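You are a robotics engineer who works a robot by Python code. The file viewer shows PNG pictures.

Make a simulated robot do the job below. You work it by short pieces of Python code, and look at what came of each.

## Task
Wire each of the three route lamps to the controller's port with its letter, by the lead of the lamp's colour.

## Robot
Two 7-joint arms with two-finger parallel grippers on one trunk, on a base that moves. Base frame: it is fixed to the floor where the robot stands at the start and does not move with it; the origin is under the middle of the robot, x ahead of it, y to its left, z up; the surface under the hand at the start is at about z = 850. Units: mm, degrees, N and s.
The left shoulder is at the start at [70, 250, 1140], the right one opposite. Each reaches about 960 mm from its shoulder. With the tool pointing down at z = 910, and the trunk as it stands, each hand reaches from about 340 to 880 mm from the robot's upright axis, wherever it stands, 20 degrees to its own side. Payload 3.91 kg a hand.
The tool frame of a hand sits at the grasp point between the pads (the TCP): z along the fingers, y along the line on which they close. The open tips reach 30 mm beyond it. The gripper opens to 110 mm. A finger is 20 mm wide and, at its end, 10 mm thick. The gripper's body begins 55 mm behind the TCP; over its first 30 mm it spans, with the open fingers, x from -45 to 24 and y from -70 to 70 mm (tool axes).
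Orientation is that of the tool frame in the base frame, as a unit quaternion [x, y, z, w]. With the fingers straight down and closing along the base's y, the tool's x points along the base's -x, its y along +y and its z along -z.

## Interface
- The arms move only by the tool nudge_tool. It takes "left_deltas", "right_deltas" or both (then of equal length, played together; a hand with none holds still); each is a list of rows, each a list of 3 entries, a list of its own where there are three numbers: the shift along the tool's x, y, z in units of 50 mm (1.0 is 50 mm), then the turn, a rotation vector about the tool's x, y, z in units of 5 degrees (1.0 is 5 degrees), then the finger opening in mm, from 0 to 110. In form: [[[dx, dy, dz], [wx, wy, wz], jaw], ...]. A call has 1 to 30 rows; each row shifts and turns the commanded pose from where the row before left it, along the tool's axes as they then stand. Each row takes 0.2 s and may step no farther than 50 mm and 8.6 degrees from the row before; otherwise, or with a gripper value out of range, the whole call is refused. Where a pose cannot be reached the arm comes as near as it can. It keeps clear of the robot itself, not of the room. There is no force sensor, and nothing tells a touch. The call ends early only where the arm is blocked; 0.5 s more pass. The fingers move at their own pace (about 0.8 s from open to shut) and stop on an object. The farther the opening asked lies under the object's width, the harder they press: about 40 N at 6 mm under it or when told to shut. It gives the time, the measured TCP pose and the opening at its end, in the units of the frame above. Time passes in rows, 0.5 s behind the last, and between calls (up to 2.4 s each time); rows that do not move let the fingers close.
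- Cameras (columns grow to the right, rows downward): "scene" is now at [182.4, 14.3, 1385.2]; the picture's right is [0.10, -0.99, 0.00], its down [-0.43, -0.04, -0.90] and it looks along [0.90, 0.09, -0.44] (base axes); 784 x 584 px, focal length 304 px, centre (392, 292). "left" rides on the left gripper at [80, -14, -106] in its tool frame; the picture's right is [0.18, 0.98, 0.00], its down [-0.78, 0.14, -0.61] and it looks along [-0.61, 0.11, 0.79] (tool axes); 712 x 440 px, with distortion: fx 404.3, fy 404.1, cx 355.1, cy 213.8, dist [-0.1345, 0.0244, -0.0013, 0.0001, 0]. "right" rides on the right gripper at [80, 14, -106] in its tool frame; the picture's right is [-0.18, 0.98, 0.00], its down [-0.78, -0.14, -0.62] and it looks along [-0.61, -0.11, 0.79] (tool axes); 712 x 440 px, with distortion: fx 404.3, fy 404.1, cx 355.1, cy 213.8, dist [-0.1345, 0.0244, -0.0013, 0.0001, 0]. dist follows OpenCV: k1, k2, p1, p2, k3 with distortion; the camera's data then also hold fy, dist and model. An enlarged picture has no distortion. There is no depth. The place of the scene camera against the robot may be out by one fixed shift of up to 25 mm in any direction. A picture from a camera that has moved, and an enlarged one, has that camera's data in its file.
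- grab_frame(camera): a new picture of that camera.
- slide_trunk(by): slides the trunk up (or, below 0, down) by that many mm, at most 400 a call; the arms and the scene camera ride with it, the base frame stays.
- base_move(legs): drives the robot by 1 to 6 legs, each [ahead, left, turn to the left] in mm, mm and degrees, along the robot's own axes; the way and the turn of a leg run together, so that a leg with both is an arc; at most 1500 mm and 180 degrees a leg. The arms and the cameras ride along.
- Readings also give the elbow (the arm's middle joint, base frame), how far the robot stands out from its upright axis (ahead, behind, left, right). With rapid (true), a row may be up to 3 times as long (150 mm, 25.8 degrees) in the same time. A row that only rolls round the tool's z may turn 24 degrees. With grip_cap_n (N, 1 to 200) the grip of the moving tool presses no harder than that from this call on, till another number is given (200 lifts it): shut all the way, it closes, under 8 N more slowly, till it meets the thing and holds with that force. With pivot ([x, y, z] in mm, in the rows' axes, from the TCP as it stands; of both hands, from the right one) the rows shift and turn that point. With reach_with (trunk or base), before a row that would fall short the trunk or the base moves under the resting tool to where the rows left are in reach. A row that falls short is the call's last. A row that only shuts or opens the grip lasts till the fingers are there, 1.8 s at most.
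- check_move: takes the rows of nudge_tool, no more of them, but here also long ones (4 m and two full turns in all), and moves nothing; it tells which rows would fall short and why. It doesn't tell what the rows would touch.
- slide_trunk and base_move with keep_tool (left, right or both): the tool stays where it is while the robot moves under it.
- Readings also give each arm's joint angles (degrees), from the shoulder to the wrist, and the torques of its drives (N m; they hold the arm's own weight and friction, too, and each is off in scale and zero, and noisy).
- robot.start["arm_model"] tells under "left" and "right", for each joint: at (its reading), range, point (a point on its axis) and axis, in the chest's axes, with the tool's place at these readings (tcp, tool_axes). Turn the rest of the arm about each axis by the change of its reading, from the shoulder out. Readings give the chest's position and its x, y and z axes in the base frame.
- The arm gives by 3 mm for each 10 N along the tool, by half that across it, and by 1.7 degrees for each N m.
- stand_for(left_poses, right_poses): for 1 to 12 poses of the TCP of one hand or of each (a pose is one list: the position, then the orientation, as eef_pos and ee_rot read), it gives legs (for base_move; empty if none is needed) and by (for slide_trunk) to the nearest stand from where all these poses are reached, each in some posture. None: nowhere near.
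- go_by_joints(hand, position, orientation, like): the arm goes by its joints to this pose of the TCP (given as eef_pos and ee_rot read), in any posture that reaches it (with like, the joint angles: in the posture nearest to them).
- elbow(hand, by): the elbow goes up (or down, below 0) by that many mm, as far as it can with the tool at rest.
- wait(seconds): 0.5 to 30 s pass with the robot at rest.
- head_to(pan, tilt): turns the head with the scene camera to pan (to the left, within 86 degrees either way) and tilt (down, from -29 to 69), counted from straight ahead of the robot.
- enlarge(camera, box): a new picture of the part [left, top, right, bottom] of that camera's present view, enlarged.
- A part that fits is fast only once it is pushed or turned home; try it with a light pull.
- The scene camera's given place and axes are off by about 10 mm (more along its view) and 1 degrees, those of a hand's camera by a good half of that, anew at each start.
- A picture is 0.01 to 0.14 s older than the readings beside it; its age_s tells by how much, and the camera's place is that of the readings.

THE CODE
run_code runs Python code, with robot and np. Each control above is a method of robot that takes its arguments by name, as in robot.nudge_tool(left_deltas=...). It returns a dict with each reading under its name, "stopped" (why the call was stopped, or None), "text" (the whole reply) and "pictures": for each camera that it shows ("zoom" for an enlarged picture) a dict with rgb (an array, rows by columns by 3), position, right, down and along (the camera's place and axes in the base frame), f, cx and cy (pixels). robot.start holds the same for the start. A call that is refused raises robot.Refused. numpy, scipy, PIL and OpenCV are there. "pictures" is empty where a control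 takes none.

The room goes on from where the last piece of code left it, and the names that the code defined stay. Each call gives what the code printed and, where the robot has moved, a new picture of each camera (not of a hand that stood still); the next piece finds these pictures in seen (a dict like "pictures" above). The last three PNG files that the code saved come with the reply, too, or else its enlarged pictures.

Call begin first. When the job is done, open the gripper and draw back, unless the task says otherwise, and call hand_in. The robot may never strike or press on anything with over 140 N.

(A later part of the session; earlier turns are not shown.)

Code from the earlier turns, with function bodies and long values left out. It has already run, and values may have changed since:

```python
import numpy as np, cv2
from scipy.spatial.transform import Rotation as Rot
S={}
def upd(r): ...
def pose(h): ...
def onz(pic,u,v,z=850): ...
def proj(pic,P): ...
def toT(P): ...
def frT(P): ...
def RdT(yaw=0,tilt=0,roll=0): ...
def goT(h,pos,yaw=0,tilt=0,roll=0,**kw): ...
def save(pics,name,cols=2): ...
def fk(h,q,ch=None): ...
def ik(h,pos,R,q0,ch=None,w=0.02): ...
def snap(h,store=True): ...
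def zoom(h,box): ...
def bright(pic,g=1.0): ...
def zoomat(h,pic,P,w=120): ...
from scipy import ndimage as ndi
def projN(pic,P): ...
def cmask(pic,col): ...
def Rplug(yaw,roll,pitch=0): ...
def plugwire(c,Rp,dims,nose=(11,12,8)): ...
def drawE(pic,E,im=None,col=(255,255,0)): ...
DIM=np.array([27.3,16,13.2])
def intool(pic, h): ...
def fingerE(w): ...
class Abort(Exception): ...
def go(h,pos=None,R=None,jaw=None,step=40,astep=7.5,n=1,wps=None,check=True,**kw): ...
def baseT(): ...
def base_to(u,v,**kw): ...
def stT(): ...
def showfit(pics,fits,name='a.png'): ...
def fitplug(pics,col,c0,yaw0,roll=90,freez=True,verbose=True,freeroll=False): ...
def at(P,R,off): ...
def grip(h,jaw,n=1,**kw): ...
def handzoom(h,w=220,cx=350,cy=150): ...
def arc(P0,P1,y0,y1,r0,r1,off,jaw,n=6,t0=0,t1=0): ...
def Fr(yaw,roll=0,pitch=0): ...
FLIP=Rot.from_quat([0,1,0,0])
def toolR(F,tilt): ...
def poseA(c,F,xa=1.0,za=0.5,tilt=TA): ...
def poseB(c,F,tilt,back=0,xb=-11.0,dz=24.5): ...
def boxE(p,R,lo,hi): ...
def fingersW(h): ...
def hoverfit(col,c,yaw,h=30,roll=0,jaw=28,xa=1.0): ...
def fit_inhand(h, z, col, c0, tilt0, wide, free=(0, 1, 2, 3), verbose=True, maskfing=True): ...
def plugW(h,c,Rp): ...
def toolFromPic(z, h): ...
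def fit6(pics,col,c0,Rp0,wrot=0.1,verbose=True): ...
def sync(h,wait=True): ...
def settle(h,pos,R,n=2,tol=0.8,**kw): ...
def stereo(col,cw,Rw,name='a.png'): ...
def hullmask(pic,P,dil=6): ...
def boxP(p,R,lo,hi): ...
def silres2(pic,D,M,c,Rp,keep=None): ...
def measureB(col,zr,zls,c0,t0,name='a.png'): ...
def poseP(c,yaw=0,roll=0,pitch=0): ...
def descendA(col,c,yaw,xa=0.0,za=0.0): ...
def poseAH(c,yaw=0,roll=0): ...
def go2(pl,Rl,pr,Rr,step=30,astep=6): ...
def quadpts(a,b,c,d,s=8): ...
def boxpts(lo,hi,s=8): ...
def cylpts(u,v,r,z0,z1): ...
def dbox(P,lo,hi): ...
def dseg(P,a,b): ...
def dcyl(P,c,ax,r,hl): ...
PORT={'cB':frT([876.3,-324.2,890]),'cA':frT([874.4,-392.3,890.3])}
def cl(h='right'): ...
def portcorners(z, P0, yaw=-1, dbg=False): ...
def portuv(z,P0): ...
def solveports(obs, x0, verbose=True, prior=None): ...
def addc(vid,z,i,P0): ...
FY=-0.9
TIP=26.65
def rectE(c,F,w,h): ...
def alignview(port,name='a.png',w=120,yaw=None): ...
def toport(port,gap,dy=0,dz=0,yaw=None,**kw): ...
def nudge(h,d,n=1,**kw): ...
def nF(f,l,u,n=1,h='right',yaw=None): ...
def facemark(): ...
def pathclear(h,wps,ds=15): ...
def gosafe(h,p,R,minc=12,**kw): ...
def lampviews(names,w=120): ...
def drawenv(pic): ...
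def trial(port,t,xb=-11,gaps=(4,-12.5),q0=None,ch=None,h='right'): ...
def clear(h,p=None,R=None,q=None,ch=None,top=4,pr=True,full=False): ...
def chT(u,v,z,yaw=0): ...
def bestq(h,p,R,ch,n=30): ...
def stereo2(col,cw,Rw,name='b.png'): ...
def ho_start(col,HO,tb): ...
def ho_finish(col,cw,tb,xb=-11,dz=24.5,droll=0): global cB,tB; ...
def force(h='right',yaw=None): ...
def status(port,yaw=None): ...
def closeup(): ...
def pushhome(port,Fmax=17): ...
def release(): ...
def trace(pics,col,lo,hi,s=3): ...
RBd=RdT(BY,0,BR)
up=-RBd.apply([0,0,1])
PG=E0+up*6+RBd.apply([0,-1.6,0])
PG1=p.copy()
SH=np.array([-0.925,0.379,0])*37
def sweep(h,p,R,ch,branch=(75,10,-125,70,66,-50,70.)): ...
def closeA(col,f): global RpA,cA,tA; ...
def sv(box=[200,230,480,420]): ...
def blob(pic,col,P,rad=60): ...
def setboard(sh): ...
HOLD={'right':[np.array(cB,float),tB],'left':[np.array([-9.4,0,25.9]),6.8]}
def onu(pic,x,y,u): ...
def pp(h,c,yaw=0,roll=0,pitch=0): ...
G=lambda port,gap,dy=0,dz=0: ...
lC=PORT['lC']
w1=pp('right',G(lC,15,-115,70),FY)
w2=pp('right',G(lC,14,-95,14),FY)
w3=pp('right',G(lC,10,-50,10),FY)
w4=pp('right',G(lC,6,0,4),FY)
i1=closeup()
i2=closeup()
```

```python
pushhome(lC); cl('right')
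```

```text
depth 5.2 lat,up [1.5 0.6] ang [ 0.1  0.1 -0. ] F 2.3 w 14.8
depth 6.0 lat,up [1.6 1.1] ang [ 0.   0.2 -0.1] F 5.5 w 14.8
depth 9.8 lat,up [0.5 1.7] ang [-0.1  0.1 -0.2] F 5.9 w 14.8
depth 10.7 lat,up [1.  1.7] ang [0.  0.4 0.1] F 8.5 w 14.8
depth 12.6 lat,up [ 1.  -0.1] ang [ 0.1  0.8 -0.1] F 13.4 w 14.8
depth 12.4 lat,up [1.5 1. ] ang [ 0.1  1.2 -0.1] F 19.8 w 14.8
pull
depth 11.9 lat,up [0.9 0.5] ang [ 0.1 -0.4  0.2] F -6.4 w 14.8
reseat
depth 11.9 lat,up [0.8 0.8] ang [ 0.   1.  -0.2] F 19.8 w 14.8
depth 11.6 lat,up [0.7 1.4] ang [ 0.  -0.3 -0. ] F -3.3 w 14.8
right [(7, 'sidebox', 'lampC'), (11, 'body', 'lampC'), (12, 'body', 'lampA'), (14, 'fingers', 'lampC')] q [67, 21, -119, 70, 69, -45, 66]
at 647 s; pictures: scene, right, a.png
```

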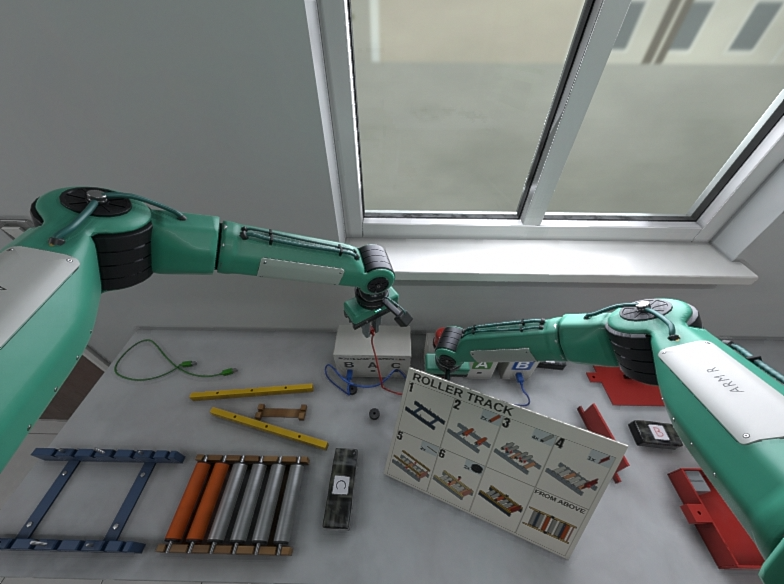

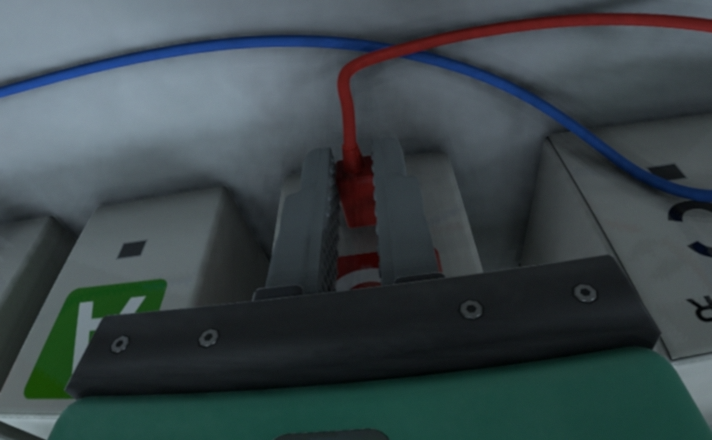

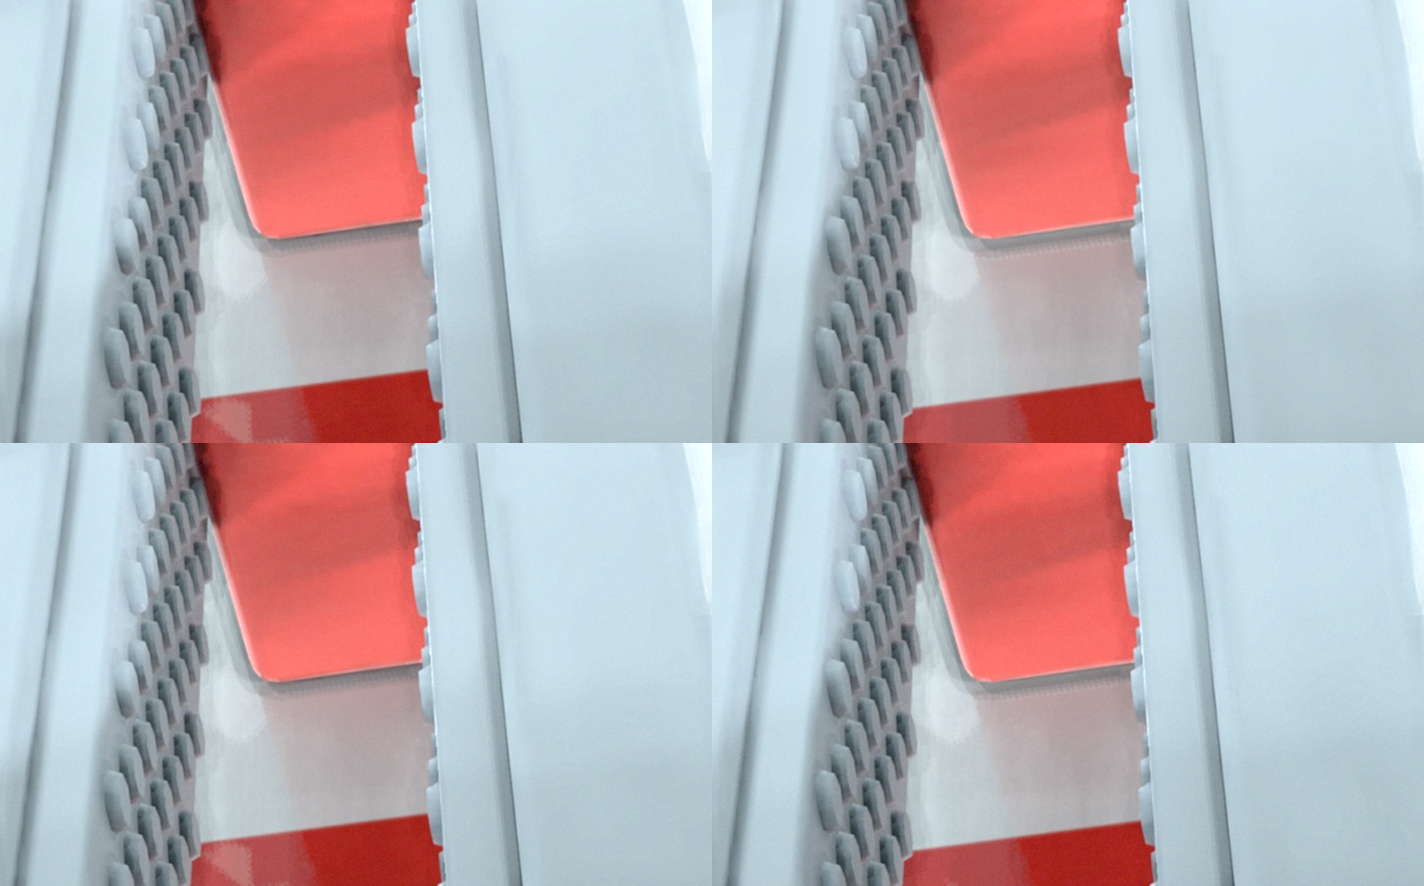

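```python
nF(2.5,0,0); upd(robot.wait(seconds=.5)); status(lC)
release()
w0=pp('right',G(lC,-3,1,1),FY); w1=pp('right',G(lC,1,-2,22),FY); w2=pp('right',G(lC,8,-40,30),FY); w3=pp('right',G(lC,14,-120,50),FY); w4=pp('right',G(lC,14,-140,200),FY)
print(pathclear('right',[w0,w1])); 
go('right',*w0,step=5); go('right',*w1,step=8); cl('right')
i1=bright(handzoom('right',240,360,190),.7)
gosafe('right',*w2,step=10,minc=8)
pic=sync('right'); i2=bright(zoomat('right',pic,lC,160),.7)
save([i1,i2],'a.png')
```

```text
depth 11.6 lat,up [0.7 1.4] ang [ 0.1 -0.2  0. ] F -0.8 w 14.8
worst at [ 834.7 -590.3  914.4] right [(14, 'sidebox', 'lampC'), (18, 'cam', 'rib1'), (19, 'body', 'lampC')] q [67, 21, -119, 70, 69, -46, 66]
14.313425679615106
right [(21, 'cam', 'rib1'), (21, 'sidebox', 'lampC'), (27, 'cam', 'board'), (28, 'fingers', 'lampC')] q [70, 24, -119, 76, 68, -47, 69]
worst at [ 826.4 -612.3  938.7] right [(25, 'sidebox', 'lampC'), (28, 'cam', 'board'), (31, 'fingers', 'lampC')] q [70, 26, -120, 77, 69, -46, 68]
right [(29, 'sidebox', 'lampC'), (30, 'cam', 'board'), (33, 'fingers', 'lampC')] q [71, 28, -121, 80, 68, -46, 68]
at 653 s; pictures: scene, right, a.png
```

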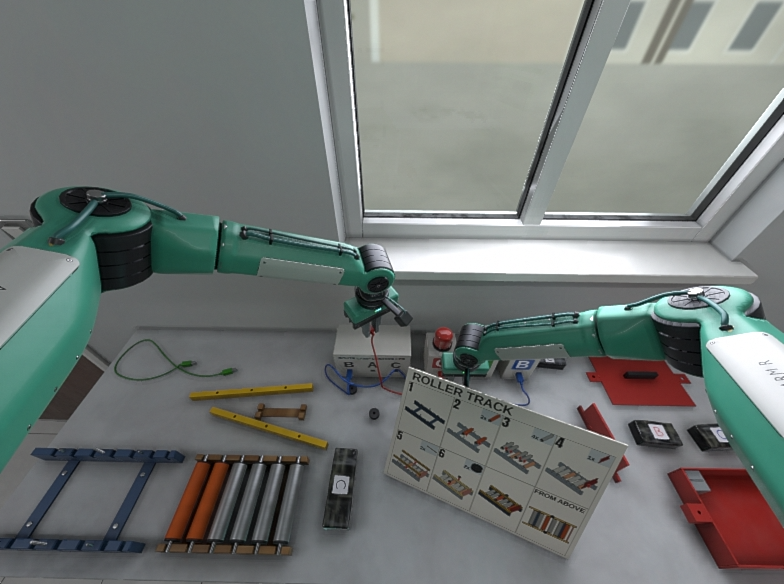

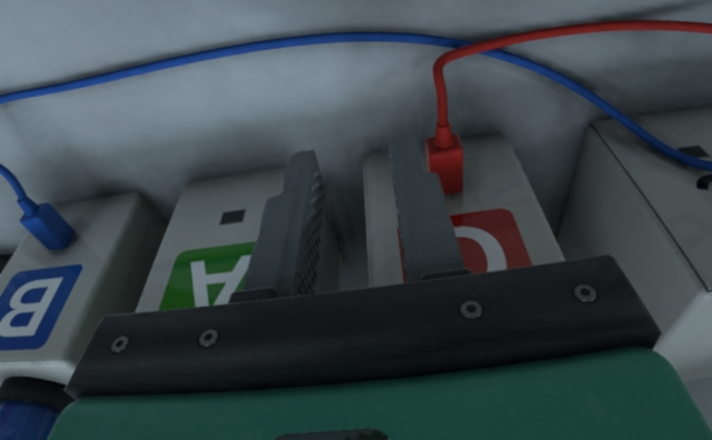

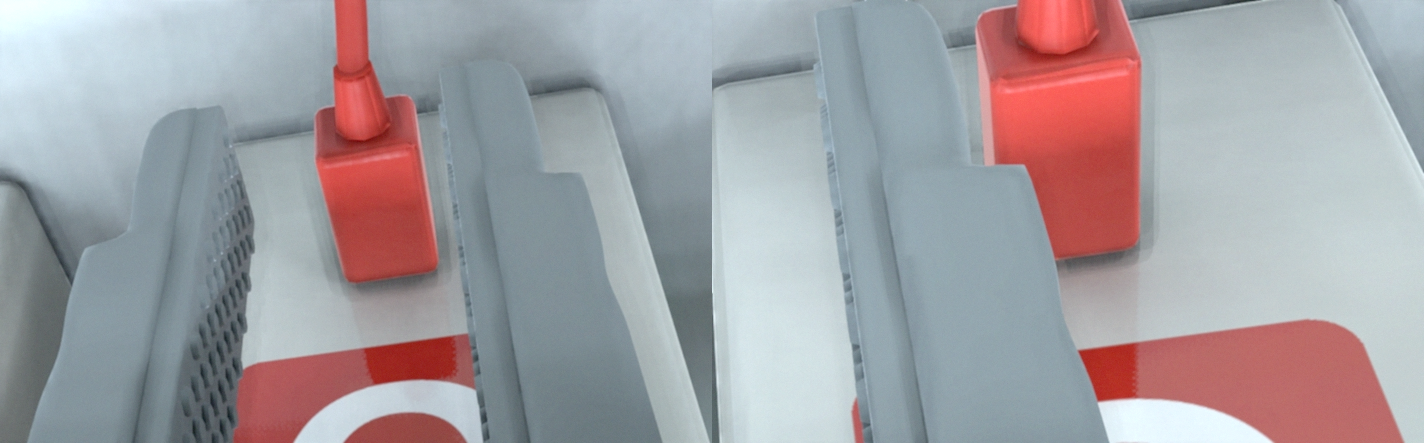

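```python
gosafe('right',*w3,step=15); gosafe('right',*w4,step=20)
go('right',*pp('right',G(lC,20,-140,320),FY),step=25)
print(toT(PG),toT(PG1),up, SH)
pathclear('right',[(PG1+up*110,RBd)])
goT('right',[720,-700,1260],35,0,15,step=25)
go('right',PG1+up*70,RBd,jaw=30,step=20)
pic=sync('right'); save([drawenv(pic)],'a.png',1); stT()
```

```text
worst at [ 822.7 -646.2  948.6] right [(31, 'cam', 'board'), (33, 'fingers', 'lampA'), (35, 'fingers', 'lampC')] q [72, 30, -121, 80, 69, -46, 66]
right [(39, 'sidebox', 'lampA'), (40, 'fingers', 'lampA'), (40, 'cam', 'board')] q [73, 38, -121, 85, 68, -44, 62]
worst at [ 815.6 -717.3 1007.9] right [(21, 'cam', 'board'), (41, 'fingers', 'lampA'), (50, 'camarm', 'board')] q [78, 41, -121, 90, 70, -48, 62]
right [(86, 'fingers', 'lampA'), (94, 'cam', 'board'), (104, 'fingers', 'lampB')] q [89, 49, -120, 101, 76, -56, 58]
[ 712.  -693.1 1120.4] [ 675.7 -678.1 1119.3] [ 0.5 -0.1  0.9] [-34.2  14.    0. ]
worst at [ 725.7 -698.6 1215.2] right [(82, 'fingers', 'board'), (167, 'body', 'board'), (178, 'sidebox', 'board')] q [91, 51, -110, 101, 115, -82, -24]
left [ 850.4 -398.6 1136.3] yaw,tilt,roll [35.1  6.5  0.3] w 14.8 q [88.2, 14.8, -115.0, 84.8, 83.5, -66.6, 108.3] elbow [ 694.1 -103.7 1488.1]
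right [ 706.7 -691.4 1181.2] yaw,tilt,roll [67.5  0.2 29.6] w 29.8 q [89.2, 51.0, -113.3, 103.0, 113.1, -76.4, -23.6] elbow [ 569.3 -987.9 1494.2]
base (array([ 233.7, -436.5]), 9.9) chest z 1506.9 clock 662.3
at 662 s; pictures: scene, right, a.png
```

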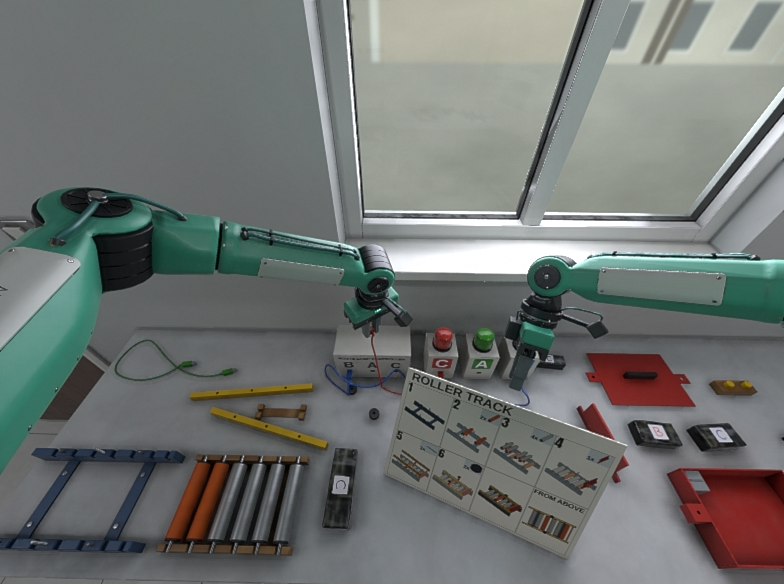

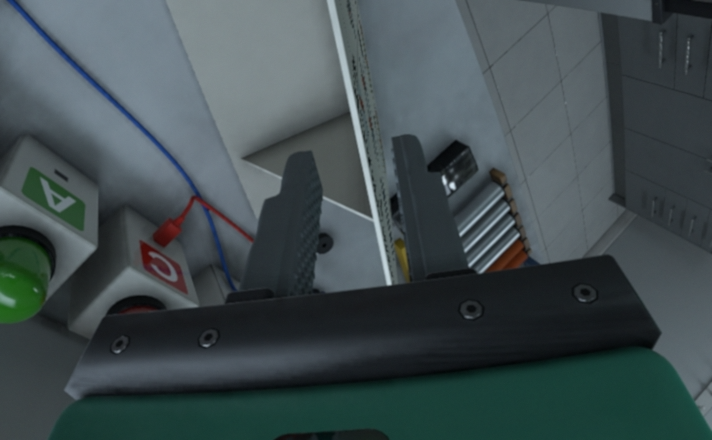

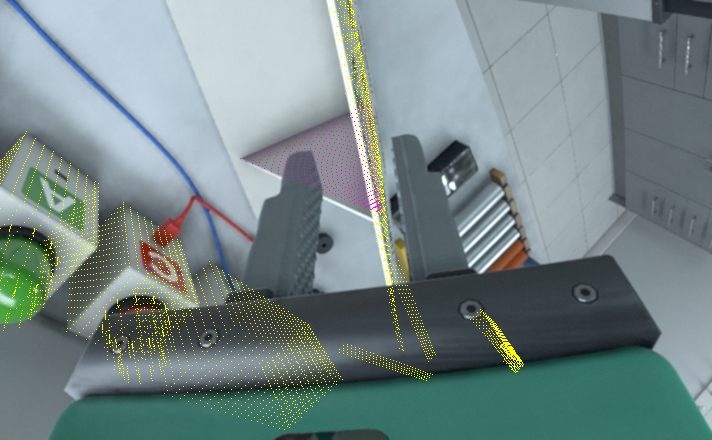

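```python
cC=PORT['cC']; cAp=PORT['cA']
setboard((-25,-32))
for st in[(235,-440,1500),(235,-350,1500),(235,-260,1450),(235,-200,1400)]:
    ch=chT(st[0]+ (toT(S['chest position'])[0]-233.7),st[1],st[2])
    print('stand',st)
    for gap,dz in[(12,200),(12,130),(10,80),(5,30),(4,0),(-12.5,0)]:
        p,R=pp('left',G(cC,gap,0,dz),FY); q,e=ik('left',p,R,np.array(S['left_joint angles']),ch); print(gap,dz,round(e,1),end=' '); clear('left',p,R,q,ch,top=3)
    trial(cAp,10,h='right',ch=ch,q0=np.array([68,22,-120,73,68,-45,69.]))
    trial(cAp,10,h='left',ch=ch)
setboard(SH)
```

```text
stand (235, -440, 1500)
12 200 0.0 left [(57, 'body', 'board'), (69, 'fingers', 'board'), (100, 'cam', 'board')] q [87, 10, -116, 85, 81, -62, 79]
12 130 0.0 left [(24, 'body', 'board'), (57, 'cam', 'board'), (59, 'flange', 'board')] q [81, 7, -119, 79, 78, -57, 79]
10 80 0.0 left [(26, 'body', 'board'), (35, 'fingers', 'ctl'), (39, 'cam', 'board')] q [76, 5, -121, 73, 77, -54, 77]
5 30 0.0 left [(26, 'cam', 'board'), (30, 'fingers', 'ctl'), (33, 'wrist', 'board')] q [71, 2, -122, 64, 77, -50, 73]
4 0 0.0 left [(16, 'sidebox', 'ctl'), (21, 'cam', 'board'), (25, 'body', 'ctl')] q [67, 1, -122, 58, 77, -49, 71]
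-12.5 0 0.0 left [(8, 'body', 'ctl'), (13, 'fingers', 'ctl'), (14, 'sidebox', 'ctl')] q [66, 0, -121, 54, 79, -49, 66]
t 10 gap 4 e 0.0 right [(20, 'sidebox', 'ctl'), (29, 'forearm', 'board'), (29, 'fingers', 'ctl'), (30, 'body', 'ctl')] q [64, -2, -118, 57, 68, -52, 76]
t 10 gap -12.5 e 0.0 right [(13, 'fingers', 'ctl'), (13, 'body', 'ctl'), (16, 'sidebox', 'ctl'), (29, 'forearm', 'board')] q [64, -3, -117, 52, 70, -51, 72]
t 10 gap 4 e 0.0 left [(20, 'sidebox', 'ctl'), (29, 'fingers', 'ctl'), (30, 'body', 'ctl'), (63, 'flange', 'ctl')] q [70, 9, -127, 68, 70, -44, 77]
t 10 gap -12.5 e 0.0 left [(13, 'fingers', 'ctl'), (13, 'body', 'ctl'), (16, 'sidebox', 'ctl'), (58, 'flange', 'ctl')] q [70, 8, -125, 65, 73, -44, 73]
stand (235, -350, 1500)
12 200 0.0 left [(57, 'body', 'board'), (69, 'fingers', 'board'), (100, 'cam', 'board')] q [84, -2, -114, 74, 84, -64, 79]
12 130 0.0 left [(24, 'body', 'board'), (57, 'cam', 'board'), (59, 'flange', 'board')] q [78, -4, -117, 67, 81, -60, 78]
10 80 0.0 left [(26, 'body', 'board'), (35, 'fingers', 'ctl'), (39, 'cam', 'board')] q [73, -7, -119, 60, 80, -57, 75]
5 30 0.0 left [(26, 'cam', 'board'), (30, 'fingers', 'ctl'), (34, 'wrist', 'board')] q [67, -10, -120, 50, 80, -54, 70]
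4 0 0.0 left [(16, 'sidebox', 'ctl'), (21, 'cam', 'board'), (25, 'body', 'ctl')] q [63, -12, -120, 43, 80, -52, 66]
-12.5 0 0.0 left [(8, 'body', 'ctl'), (13, 'fingers', 'ctl'), (14, 'sidebox', 'ctl')] q [62, -13, -118, 37, 82, -52, 61]
t 10 gap 4 e 0.0 right [(20, 'sidebox', 'ctl'), (29, 'fingers', 'ctl'), (30, 'body', 'ctl'), (34, 'forearm', 'board')] q [66, 10, -119, 67, 65, -49, 77]
t 10 gap -12.5 e 0.0 right [(13, 'fingers', 'ctl'), (13, 'body', 'ctl'), (16, 'sidebox', 'ctl'), (35, 'forearm', 'board')] q [66, 9, -118, 64, 68, -49, 73]
t 10 gap 4 e 0.0 left [(20, 'sidebox', 'ctl'), (29, 'fingers', 'ctl'), (30, 'body', 'ctl'), (63, 'flange', 'ctl')] q [67, -2, -124, 58, 73, -47, 76]
t 10 gap -12.5 e 0.0 left [(13, 'fingers', 'ctl'), (13, 'body', 'ctl'), (16, 'sidebox', 'ctl'), (58, 'flange', 'ctl')] q [67, -3, -123, 54, 75, -48, 72]
stand (235, -260, 1450)
12 200 0.0 left [(57, 'body', 'board'), (69, 'fingers', 'board'), (100, 'cam', 'board')] q [86, -13, -109, 62, 88, -70, 77]
12 130 0.0 left [(24, 'body', 'board'), (57, 'cam', 'board'), (59, 'flange', 'board')] q [79, -16, -113, 56, 85, -66, 75]
10 80 0.0 left [(26, 'body', 'board'), (35, 'fingers', 'ctl'), (39, 'cam', 'board')] q [74, -18, -115, 49, 84, -63, 72]
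5 30 0.0 left [(26, 'cam', 'board'), (30, 'fingers', 'ctl'), (34, 'wrist', 'board')] q [67, -21, -116, 38, 83, -60, 66]
4 0 3.1 left [(16, 'sidebox', 'ctl'), (21, 'cam', 'board'), (25, 'body', 'ctl')] q [55, -21, -91, 32, 56, -66, 60]
-12.5 0 10.9 left [(8, 'body', 'ctl'), (13, 'fingers', 'ctl'), (14, 'sidebox', 'ctl')] q [56, -21, -90, 30, 56, -65, 58]
t 10 gap 4 e 0.0 right [(20, 'sidebox', 'ctl'), (29, 'fingers', 'ctl'), (30, 'body', 'ctl'), (33, 'forearm', 'board')] q [73, 23, -120, 81, 65, -50, 76]
t 10 gap -12.5 e 0.0 right [(13, 'fingers', 'ctl'), (13, 'body', 'ctl'), (16, 'sidebox', 'ctl'), (34, 'forearm', 'board')] q [73, 22, -119, 78, 67, -49, 72]
t 10 gap 4 e 0.0 left [(20, 'sidebox', 'ctl'), (29, 'fingers', 'ctl'), (30, 'body', 'ctl'), (63, 'flange', 'ctl')] q [69, -11, -121, 52, 77, -54, 75]
t 10 gap -12.5 e 0.0 left [(13, 'fingers', 'ctl'), (13, 'body', 'ctl'), (16, 'sidebox', 'ctl'), (58, 'flange', 'ctl')] q [68, -12, -120, 48, 79, -54, 71]
stand (235, -200, 1400)
12 200 0.2 left [(57, 'body', 'board'), (69, 'fingers', 'board'), (100, 'cam', 'board')] q [80, -21, -92, 51, 76, -83, 72]
12 130 6.0 left [(24, 'body', 'board'), (57, 'cam', 'board'), (59, 'flange', 'board')] q [71, -21, -90, 48, 66, -80, 70]
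10 80 13.2 left [(26, 'body', 'board'), (35, 'fingers', 'ctl'), (39, 'cam', 'board')] q [66, -21, -90, 46, 62, -77, 69]
5 30 23.9 left [(26, 'cam', 'board'), (30, 'fingers', 'ctl'), (34, 'wrist', 'board')] q [61, -21, -90, 42, 58, -72, 67]
4 0 30.8 left [(16, 'sidebox', 'ctl'), (21, 'cam', 'board'), (25, 'body', 'ctl')] q [59, -21, -90, 40, 56, -69, 66]
-12.5 0 37.6 left [(8, 'body', 'ctl'), (13, 'fingers', 'ctl'), (14, 'sidebox', 'ctl')] q [60, -21, -90, 38, 57, -68, 64]
t 10 gap 4 e 0.0 right [(20, 'sidebox', 'ctl'), (29, 'fingers', 'ctl'), (30, 'body', 'ctl'), (32, 'forearm', 'board')] q [78, 32, -120, 90, 66, -51, 72]
t 10 gap -12.5 e 0.0 right [(13, 'fingers', 'ctl'), (13, 'body', 'ctl'), (16, 'sidebox', 'ctl'), (32, 'forearm', 'board')] q [78, 31, -119, 87, 69, -50, 69]
t 10 gap 4 e 0.0 left [(20, 'sidebox', 'ctl'), (29, 'fingers', 'ctl'), (30, 'body', 'ctl'), (63, 'flange', 'ctl')] q [72, -18, -118, 48, 81, -59, 74]
t 10 gap -12.5 e 0.0 left [(13, 'fingers', 'ctl'), (13, 'body', 'ctl'), (16, 'sidebox', 'ctl'), (58, 'flange', 'ctl')] q [71, -19, -117, 43, 82, -59, 70]
at 662 s; pictures: none, as the robot has not moved
```

```python
sb0=sv([380,320,700,560])
go('right',PG1+up*30,RBd,jaw=26,step=15)
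print(settle('right',PG1,RBd,step=8))
i0=bright(handzoom('right',300,360,190),.8)
print(grip('right',0,3,grip_cap_n=25))
i1=bright(handzoom('right',300,360,190),.8)
save([i0,i1],'a.png'); save([sb0],'b.png',1)
```

```text
[-0.3 -1.6 -0.6]
2.9
at 668 s; pictures: scene, right, a.png, b.png
```

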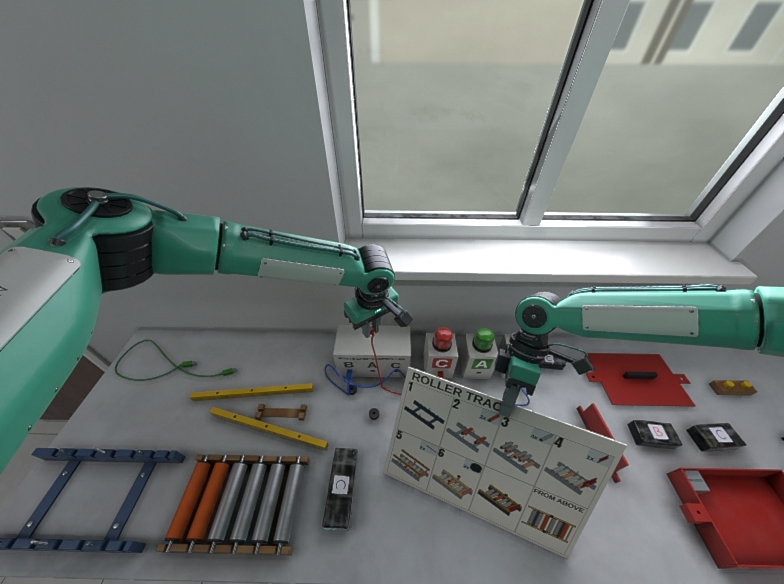

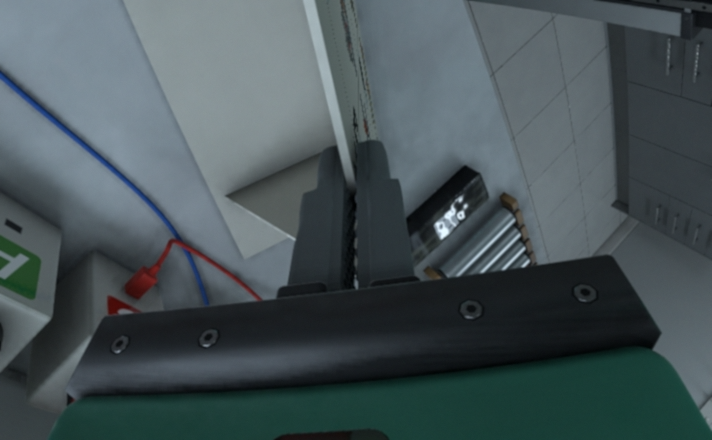

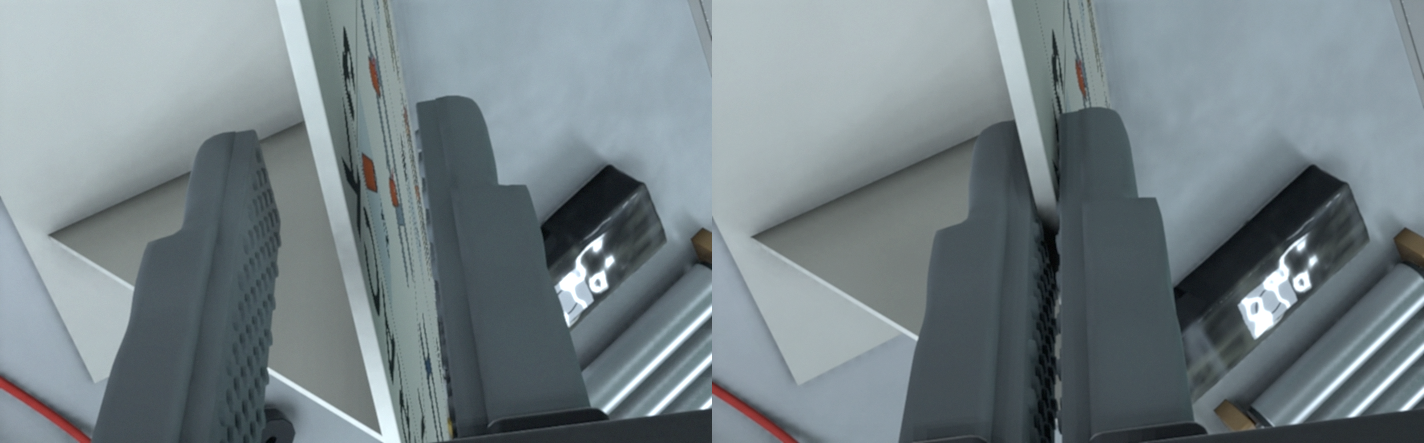

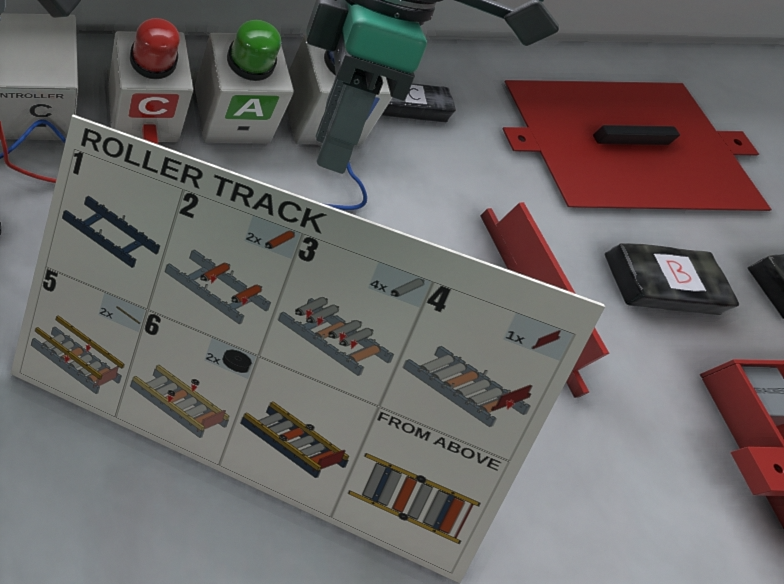

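```python
sync('right'); pa=pose('right')[0].copy()
SH2=np.array([-26.,-27,0]); d=frT(SH2)-frT(SH)
nudge('right',[0,0,0.7]); nudge('right',d,n=14); upd(robot.wait(seconds=.5))
nudge('right',[0,0,-0.7]); sync('right'); pb=pose('right')[0].copy(); print('moved',toT(pb)-toT(pa))
grip('right',26,2,grip_cap_n=200); upd(robot.wait(seconds=.5))
nudge('right',up*70,n=5)
SH=SH+toT(pb)-toT(pa); SH[2]=0; print(SH); setboard(SH); PG2=PG+frT(SH)
pic=sync('right'); save([drawenv(pic)],'a.png',1); save([sv([380,320,700,560])],'b.png',1)
```

```text
moved [  7.1 -40.7   0.1]
[-27.1 -26.6   0. ]
at 676 s; pictures: scene, right, a.png, b.png
```

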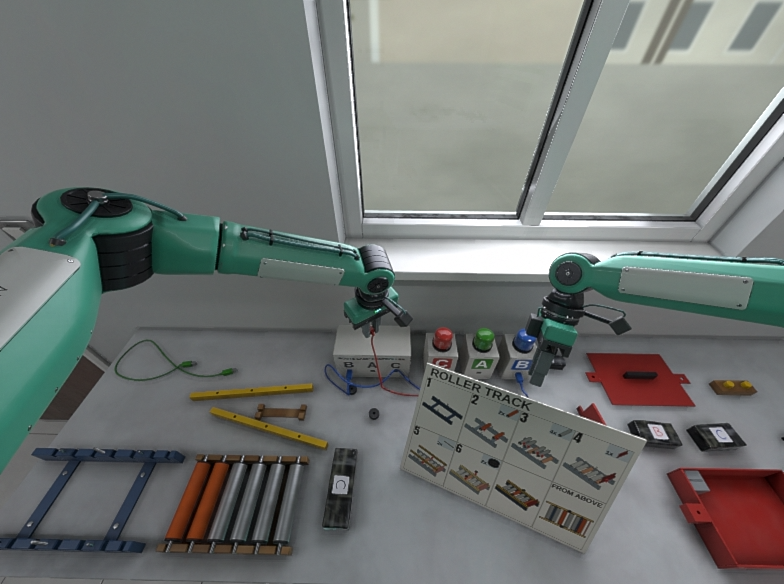

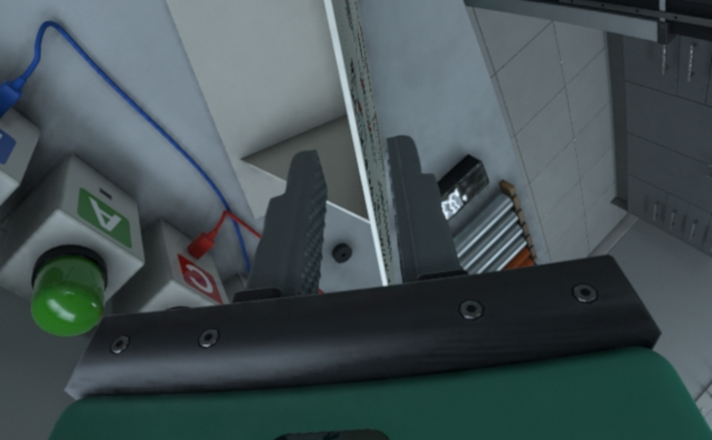

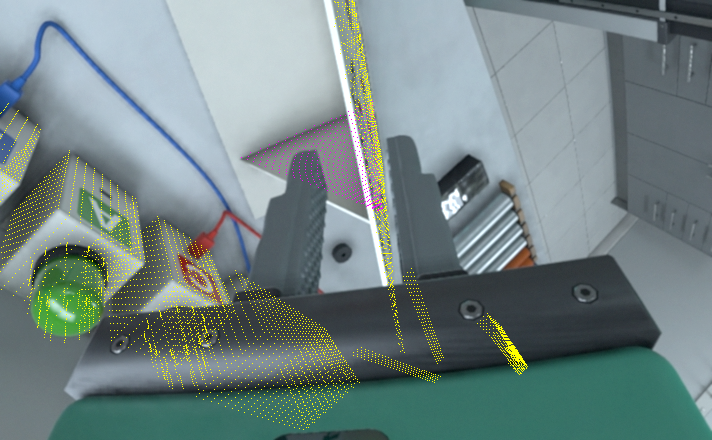

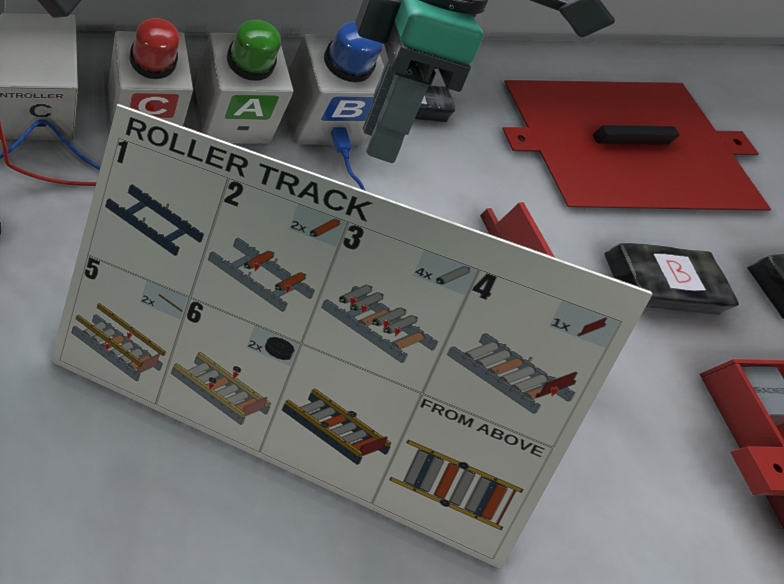

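```python
go('right',PG2+up*130,RBd,step=25); goT('right',[760,-760,1290],10,7,0,step=25)
CV={'right':(365,225),'left':(347,225)}
def Rplugw(h,R): return R*(Rot.from_euler('y',-HOLD[h][1],degrees=True)*FLIP).inv()
def toport(h,port,gap,dy=0,dz=0,**kw): return settle(h,*pp(h,G(port,gap,dy,dz),FY),**kw)
def alignview(h,port,name='a.png',w=120):
    ax=Fr(FY).apply([1,0,0]); cx,cy=CV[h]
    pic=sync(h); z=zoom(h,[cx-w/2,cy-w*.309,cx+w/2,cy+w*.309]); pr,Rr=toolFromPic(z,h)
    Rp=Rplugw(h,Rr); c=pr+Rr.apply(HOLD[h][0]); d=Rp.apply([1,0,0])
    s=((port-c)@ax)/(d@ax); hit=c+d*s
    print('gap',round(s-TIP,1),'off (lat,up)',Fr(FY).inv().apply(hit-port)[1:],'angles',(Fr(FY).inv()*Rp).as_euler('ZYX',degrees=True))
    im0=np.ascontiguousarray(bright(z,.7)); im=im0.copy()
    drawE(z,plugwire(c,Rp.as_matrix(),DIM,(13,12,8)),im,(255,255,0)); drawE(z,rectE(hit,Rp,13,9),im,(255,0,0)); drawE(z,rectE(port,Fr(FY),13,9),im,(0,255,0))
    save([im0,im],name); return z
TQ={}
def tare(h): TQ[h]=np.array(S[h+'_joint torques'])
def force(h):
    t,Rt,pts,axs=fk(h,S[h+'_joint angles']); tip=t+Rt@HOLD[h][0]; ax=Fr(FY).apply([1,0,0])
    J=np.array([np.cross(axs[i],tip-pts[i])@ax for i in range(7)])/1000
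    W=1/np.array([1.5,1.2,.6,.8,.12,.12,.08])**2; d=np.array(S[h+'_joint torques'])-TQ[h]
    return (J*W)@d/((J*W)@J)
def status(h,port):
    upd(robot.wait(seconds=.5)); pic=sync(h,False); pr,Rr=pose(h); c=pr+Rr.apply(HOLD[h][0])
    o=Fr(FY).inv().apply(c-port); Rp=Rplugw(h,Rr)
    F=force(h); print('depth',round(o[0]+TIP,1),'lat,up',o[1:],'ang',(Fr(FY).inv()*Rp).as_euler('ZYX',degrees=True),'F',round(F,1),'w',S[h+'_width'])
    return o[0]+TIP,F
def closeup(h):
    cx,cy=CV[h]; return bright(zoom(h,[cx-60,cy-37,cx+60,cy+37]),.7)
def pushhome(h,port,Fmax=17):
    ims=[]
    for i in range(12):
        nF(3.5,0,0,n=2,h=h); d,F=status(h,port)
        if abs(F)>Fmax: break
    ims.append(closeup(h))
    if d<10.5 or F<0: save(ims,'a.png'); raise Abort('not home')
    print('pull'); nF(-(F/1.4),0,0,n=5,h=h); d,F=status(h,port)
    for i in range(5):
        if F<-2.5: break
        nF(-1.5,0,0,h=h); d,F=status(h,port)
    ims.append(closeup(h))
    print('reseat'); nF((14-F)/1.5,0,0,n=6,h=h); d,F=status(h,port)
    ims.append(closeup(h))
    nF(-(F-2)/1.6,0,0,n=4,h=h); d,F=status(h,port)
    ims.append(closeup(h)); save(ims,'a.png')
def release(h): grip(h,28,2); upd(robot.wait(seconds=.5)); sync(h,False)
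for gap,dy in[(20,0),(30,0),(30,15),(40,20),(40,30),(50,40)]:
    print(gap,dy,[ (dz,round(clear('left',*pp('left',G(cC,gap,dy,dz),FY),pr=False))) for dz in(160,130,100,70,40,20,0)])
gosafe('left',*pp('left',G(cC,35,45,150),FY),step=15)
pl=sync('left'); ps=snap('scene'); zs=zoom('scene',[310,335,430,425])
save([bright(pl,.7)],'a.png',1); save([zs],'b.png',1)
```

```text
20 0 [(160, 24), (130, 19), (100, 15), (70, 24), (40, 23), (20, 19), (0, 15)]
30 0 [(160, 16), (130, 9), (100, 5), (70, 15), (40, 26), (20, 19), (0, 15)]
30 15 [(160, 19), (130, 15), (100, 13), (70, 18), (40, 29), (20, 34), (0, 30)]
40 20 [(160, 18), (130, 16), (100, 15), (70, 15), (40, 22), (20, 30), (0, 35)]
40 30 [(160, 27), (130, 26), (100, 25), (70, 24), (40, 27), (20, 33), (0, 41)]
50 40 [(160, 37), (130, 34), (100, 32), (70, 31), (40, 30), (20, 32), (0, 37)]
worst at [ 799.9 -413.7 1065.6] left [(41, 'body', 'board'), (89, 'fingers', 'ctl'), (91, 'fingers', 'board')] q [83, 14, -120, 89, 75, -57, 82]
left [(40, 'body', 'board'), (89, 'fingers', 'ctl'), (90, 'fingers', 'board')] q [83, 14, -120, 89, 74, -58, 82]
at 682 s; pictures: scene, right, left, a.png, b.png
```

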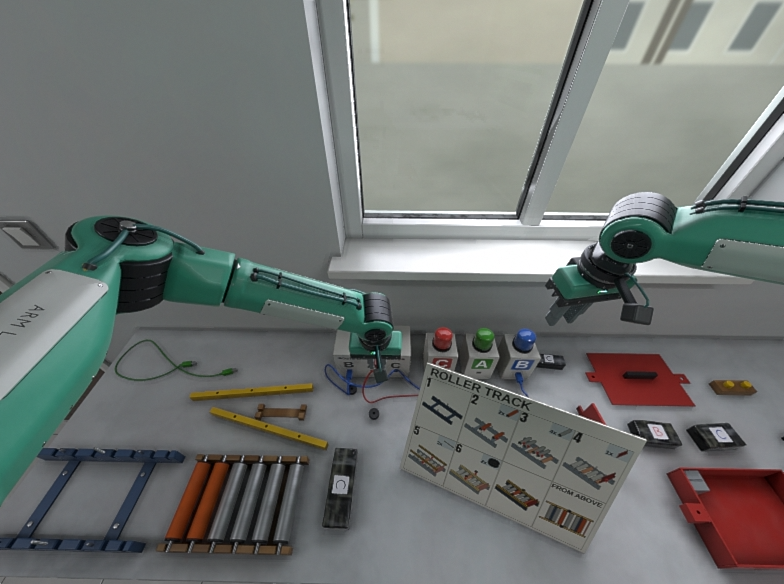

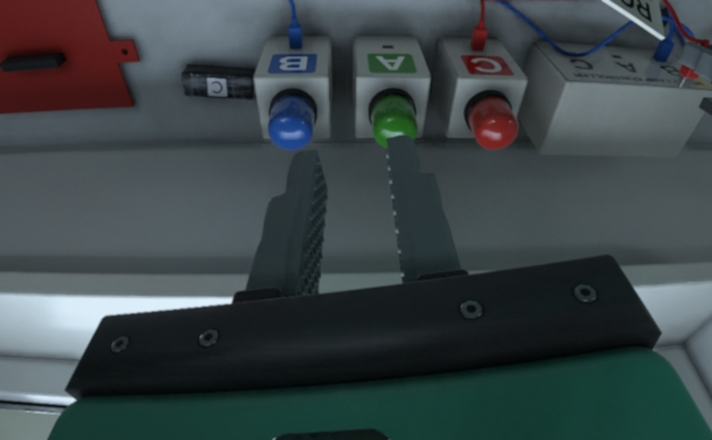

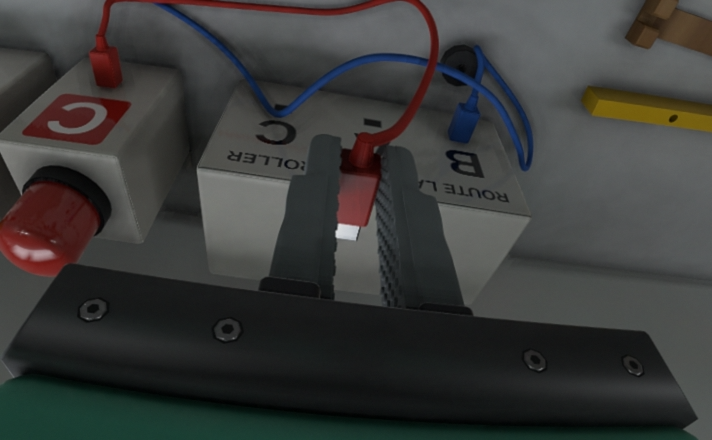

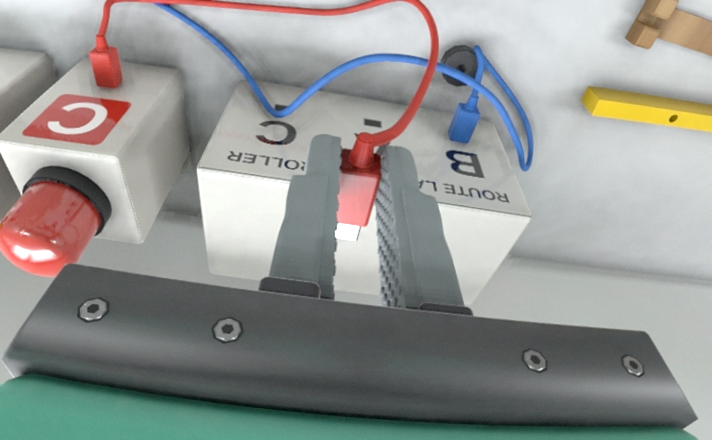

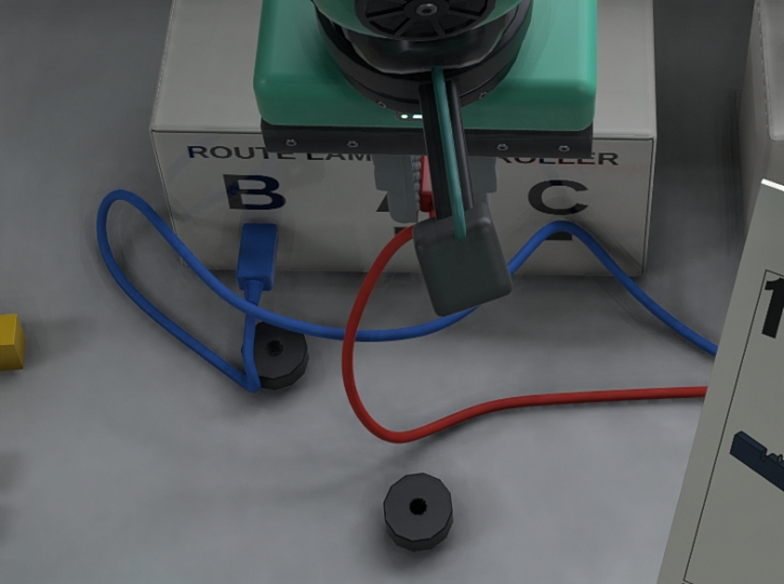

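```python
def curve(picA,pts,picB,col,zr=(851,990)):
    D=ndi.distance_transform_edt(cmask(picB,col)); out=[]
    for x,y in pts:
        zz=np.arange(zr[0],zr[1],0.5); P=np.array([onz(picA,x,y,z) for z in zz]); uv=projN(picB,P)
        val=ndi.map_coordinates(D,[uv[:,1]-.5,uv[:,0]-.5],order=1,mode='constant')
        lab,n=ndi.label(val>0.8)
        print((x,y),[np.round(toT(P[int(round(ndi.center_of_mass(val,lab,k)[0]))])).tolist() for k in range(1,n+1)])
m=cmask(pl,'blue'); pts=[]
for x in (190,215,240,255,268,280,290,300,315,335,360,390,420,450,490,510):
    ys=np.where(m[:130,x])[0]
    if len(ys): pts.append((x+.5,ys.mean()+.5))
curve(pl,pts,zs,'blue')
print('port',toT(cC), proj(zs,cC), proj(pl,cC))
```

```text
(190.5, np.float64(22.5)) [[807.0, -515.0, 916.0], [805.0, -513.0, 921.0]]
(215.5, np.float64(41.5)) [[834.0, -512.0, 877.0]]
(240.5, np.float64(67.5)) [[843.0, -490.0, 894.0]]
(255.5, np.float64(88.0)) [[848.0, -476.0, 910.0]]
(268.5, np.float64(108.0)) [[856.0, -465.0, 920.0]]
(280.5, np.float64(113.5)) [[885.0, -462.0, 879.0]]
(290.5, np.float64(109.0)) []
(300.5, np.float64(100.0)) []
(315.5, np.float64(87.0)) []
(335.5, np.float64(73.0)) []
(360.5, np.float64(61.5)) []
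(390.5, np.float64(58.0)) []
(420.5, np.float64(62.0)) [[785.0, -387.0, 976.0]]
(450.5, np.float64(88.32352941176471)) [[848.0, -332.0, 862.0]]
(490.5, np.float64(83.3695652173913)) [[831.0, -309.0, 878.0], [795.0, -344.0, 962.0]]
(510.5, np.float64(109.5)) [[820.0, -315.0, 937.0]]
port [ 873.2 -459.8  891. ] [581.1 246.5] [282.3 109.1]
at 682 s; pictures: none, as the robot has not moved
```

```python
gosafe('left',*pp('left',G(cC,8,10,120),FY),step=15)
gosafe('left',*pp('left',G(cC,4,0,60),FY),step=12)
pl2=sync('left')
zs2=dict(zs); zs2['cx']=zs['cx']-24; zs2['cy']=zs['cy']-8
curve(pl,pts,zs2,'blue'); print(); curve(pl,pts,pl2,'blue')
save([bright(pl2,.7)],'a.png',1); save([zoom('scene',[310,335,430,425])],'b.png',1)
```

```text
worst at [ 817.5 -437.6 1045.8] left [(29, 'body', 'board'), (62, 'fingers', 'ctl'), (69, 'flange', 'board')] q [80, 10, -119, 81, 76, -57, 79]
left [(29, 'body', 'board'), (49, 'fingers', 'ctl'), (56, 'cam', 'board')] q [79, 8, -119, 78, 77, -56, 78]
worst at [ 830.2 -459.1  975.6] left [(27, 'cam', 'board'), (29, 'fingers', 'ctl'), (41, 'wrist', 'board')] q [73, 4, -120, 67, 76, -53, 74]
left [(28, 'cam', 'board'), (29, 'fingers', 'ctl'), (42, 'wrist', 'board')] q [73, 4, -120, 68, 76, -53, 75]
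(190.5, np.float64(22.5)) []
(215.5, np.float64(41.5)) [[843.0, -518.0, 856.0]]
(240.5, np.float64(67.5)) [[861.0, -499.0, 858.0]]
(255.5, np.float64(88.0)) [[875.0, -486.0, 862.0]]
(268.5, np.float64(108.0)) [[885.0, -473.0, 873.0]]
(280.5, np.float64(113.5)) [[856.0, -457.0, 926.0]]
(290.5, np.float64(109.0)) [[838.0, -448.0, 948.0]]
(300.5, np.float64(100.0)) [[829.0, -442.0, 952.0]]
(315.5, np.float64(87.0)) []
(335.5, np.float64(73.0)) []
(360.5, np.float64(61.5)) [[801.0, -413.0, 950.0]]
(390.5, np.float64(58.0)) [[798.0, -397.0, 946.0]]
(420.5, np.float64(62.0)) [[800.0, -379.0, 940.0]]
(450.5, np.float64(88.32352941176471)) [[849.0, -331.0, 860.0]]
(490.5, np.float64(83.3695652173913)) [[813.0, -326.0, 918.0], [796.0, -343.0, 959.0]]
(510.5, np.float64(109.5)) [[816.0, -318.0, 944.0], [801.0, -334.0, 974.0]]

(190.5, np.float64(22.5)) [[826.0, -533.0, 868.0], [814.0, -521.0, 898.0]]
(215.5, np.float64(41.5)) []
(240.5, np.float64(67.5)) []
(255.5, np.float64(88.0)) [[874.0, -486.0, 863.0]]
(268.5, np.float64(108.0)) []
(280.5, np.float64(113.5)) []
(290.5, np.float64(109.0)) []
(300.5, np.float64(100.0)) []
(315.5, np.float64(87.0)) [[861.0, -438.0, 873.0]]
(335.5, np.float64(73.0)) [[854.0, -424.0, 858.0]]
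(360.5, np.float64(61.5)) []
(390.5, np.float64(58.0)) [[783.0, -402.0, 982.0], [780.0, -403.0, 988.0]]
(420.5, np.float64(62.0)) [[791.0, -384.0, 962.0]]
(450.5, np.float64(88.32352941176471)) [[819.0, -353.0, 926.0], [806.0, -362.0, 954.0]]
(490.5, np.float64(83.3695652173913)) [[840.0, -300.0, 856.0], [830.0, -310.0, 880.0]]
(510.5, np.float64(109.5)) [[852.0, -281.0, 872.0]]
at 686 s; pictures: scene, left, a.png, b.png
```

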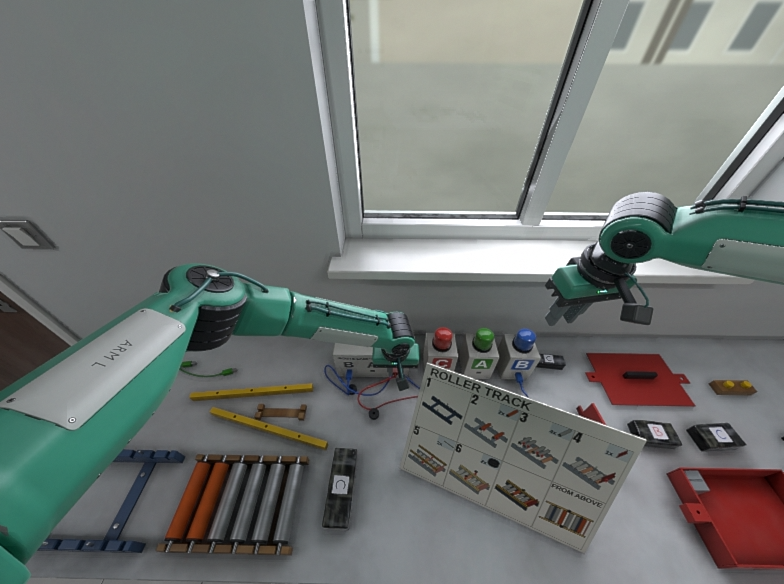

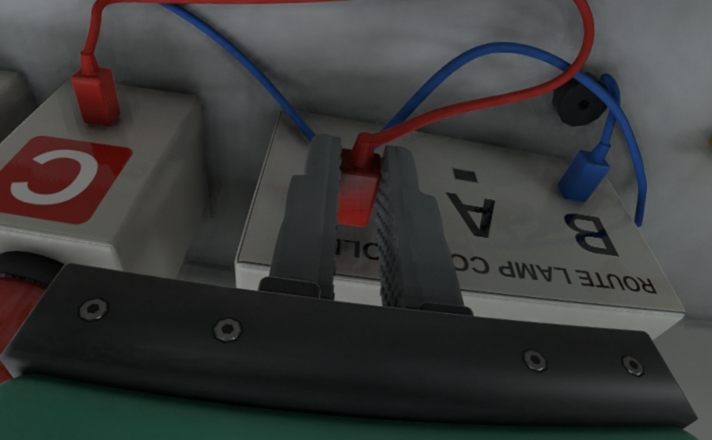

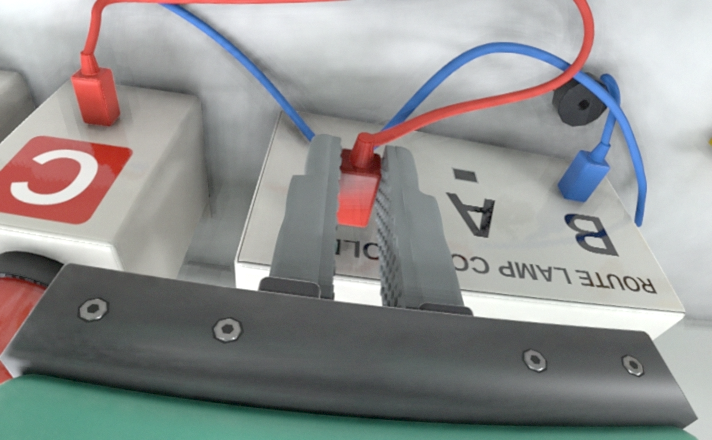

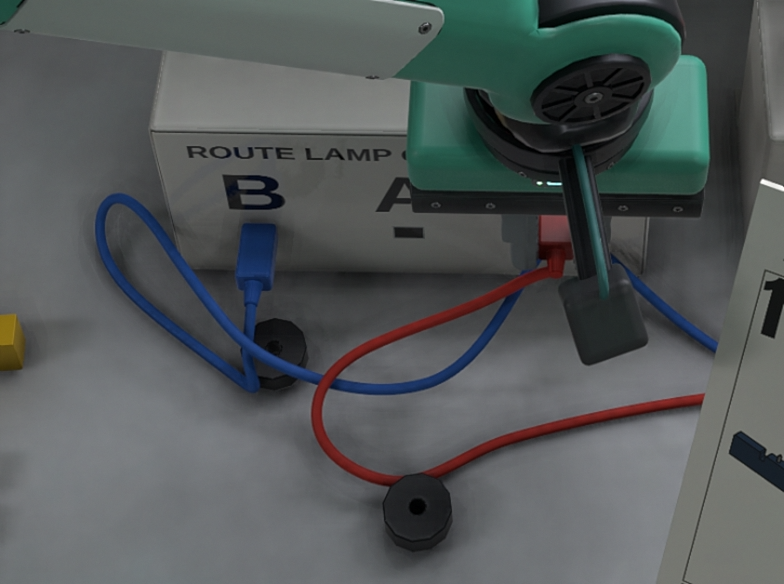

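```python
toport('left',cC,3,0,30,step=8)
i0=bright(sync('left'),.7); s0=zoom('scene',[330,345,430,420])['rgb']
toport('left',cC,3,0,10,step=6)
i1=bright(sync('left'),.7); s1=zoom('scene',[330,345,430,420])['rgb']
save([i0,i1],'a.png'); save([s0,s1],'b.png'); cl('left')
```

```text
left [(19, 'cam', 'board'), (26, 'sidebox', 'ctl'), (27, 'body', 'ctl'), (28, 'fingers', 'ctl')] q [68, 1, -121, 60, 76, -49, 71]
at 692 s; pictures: scene, left, a.png, b.png
```

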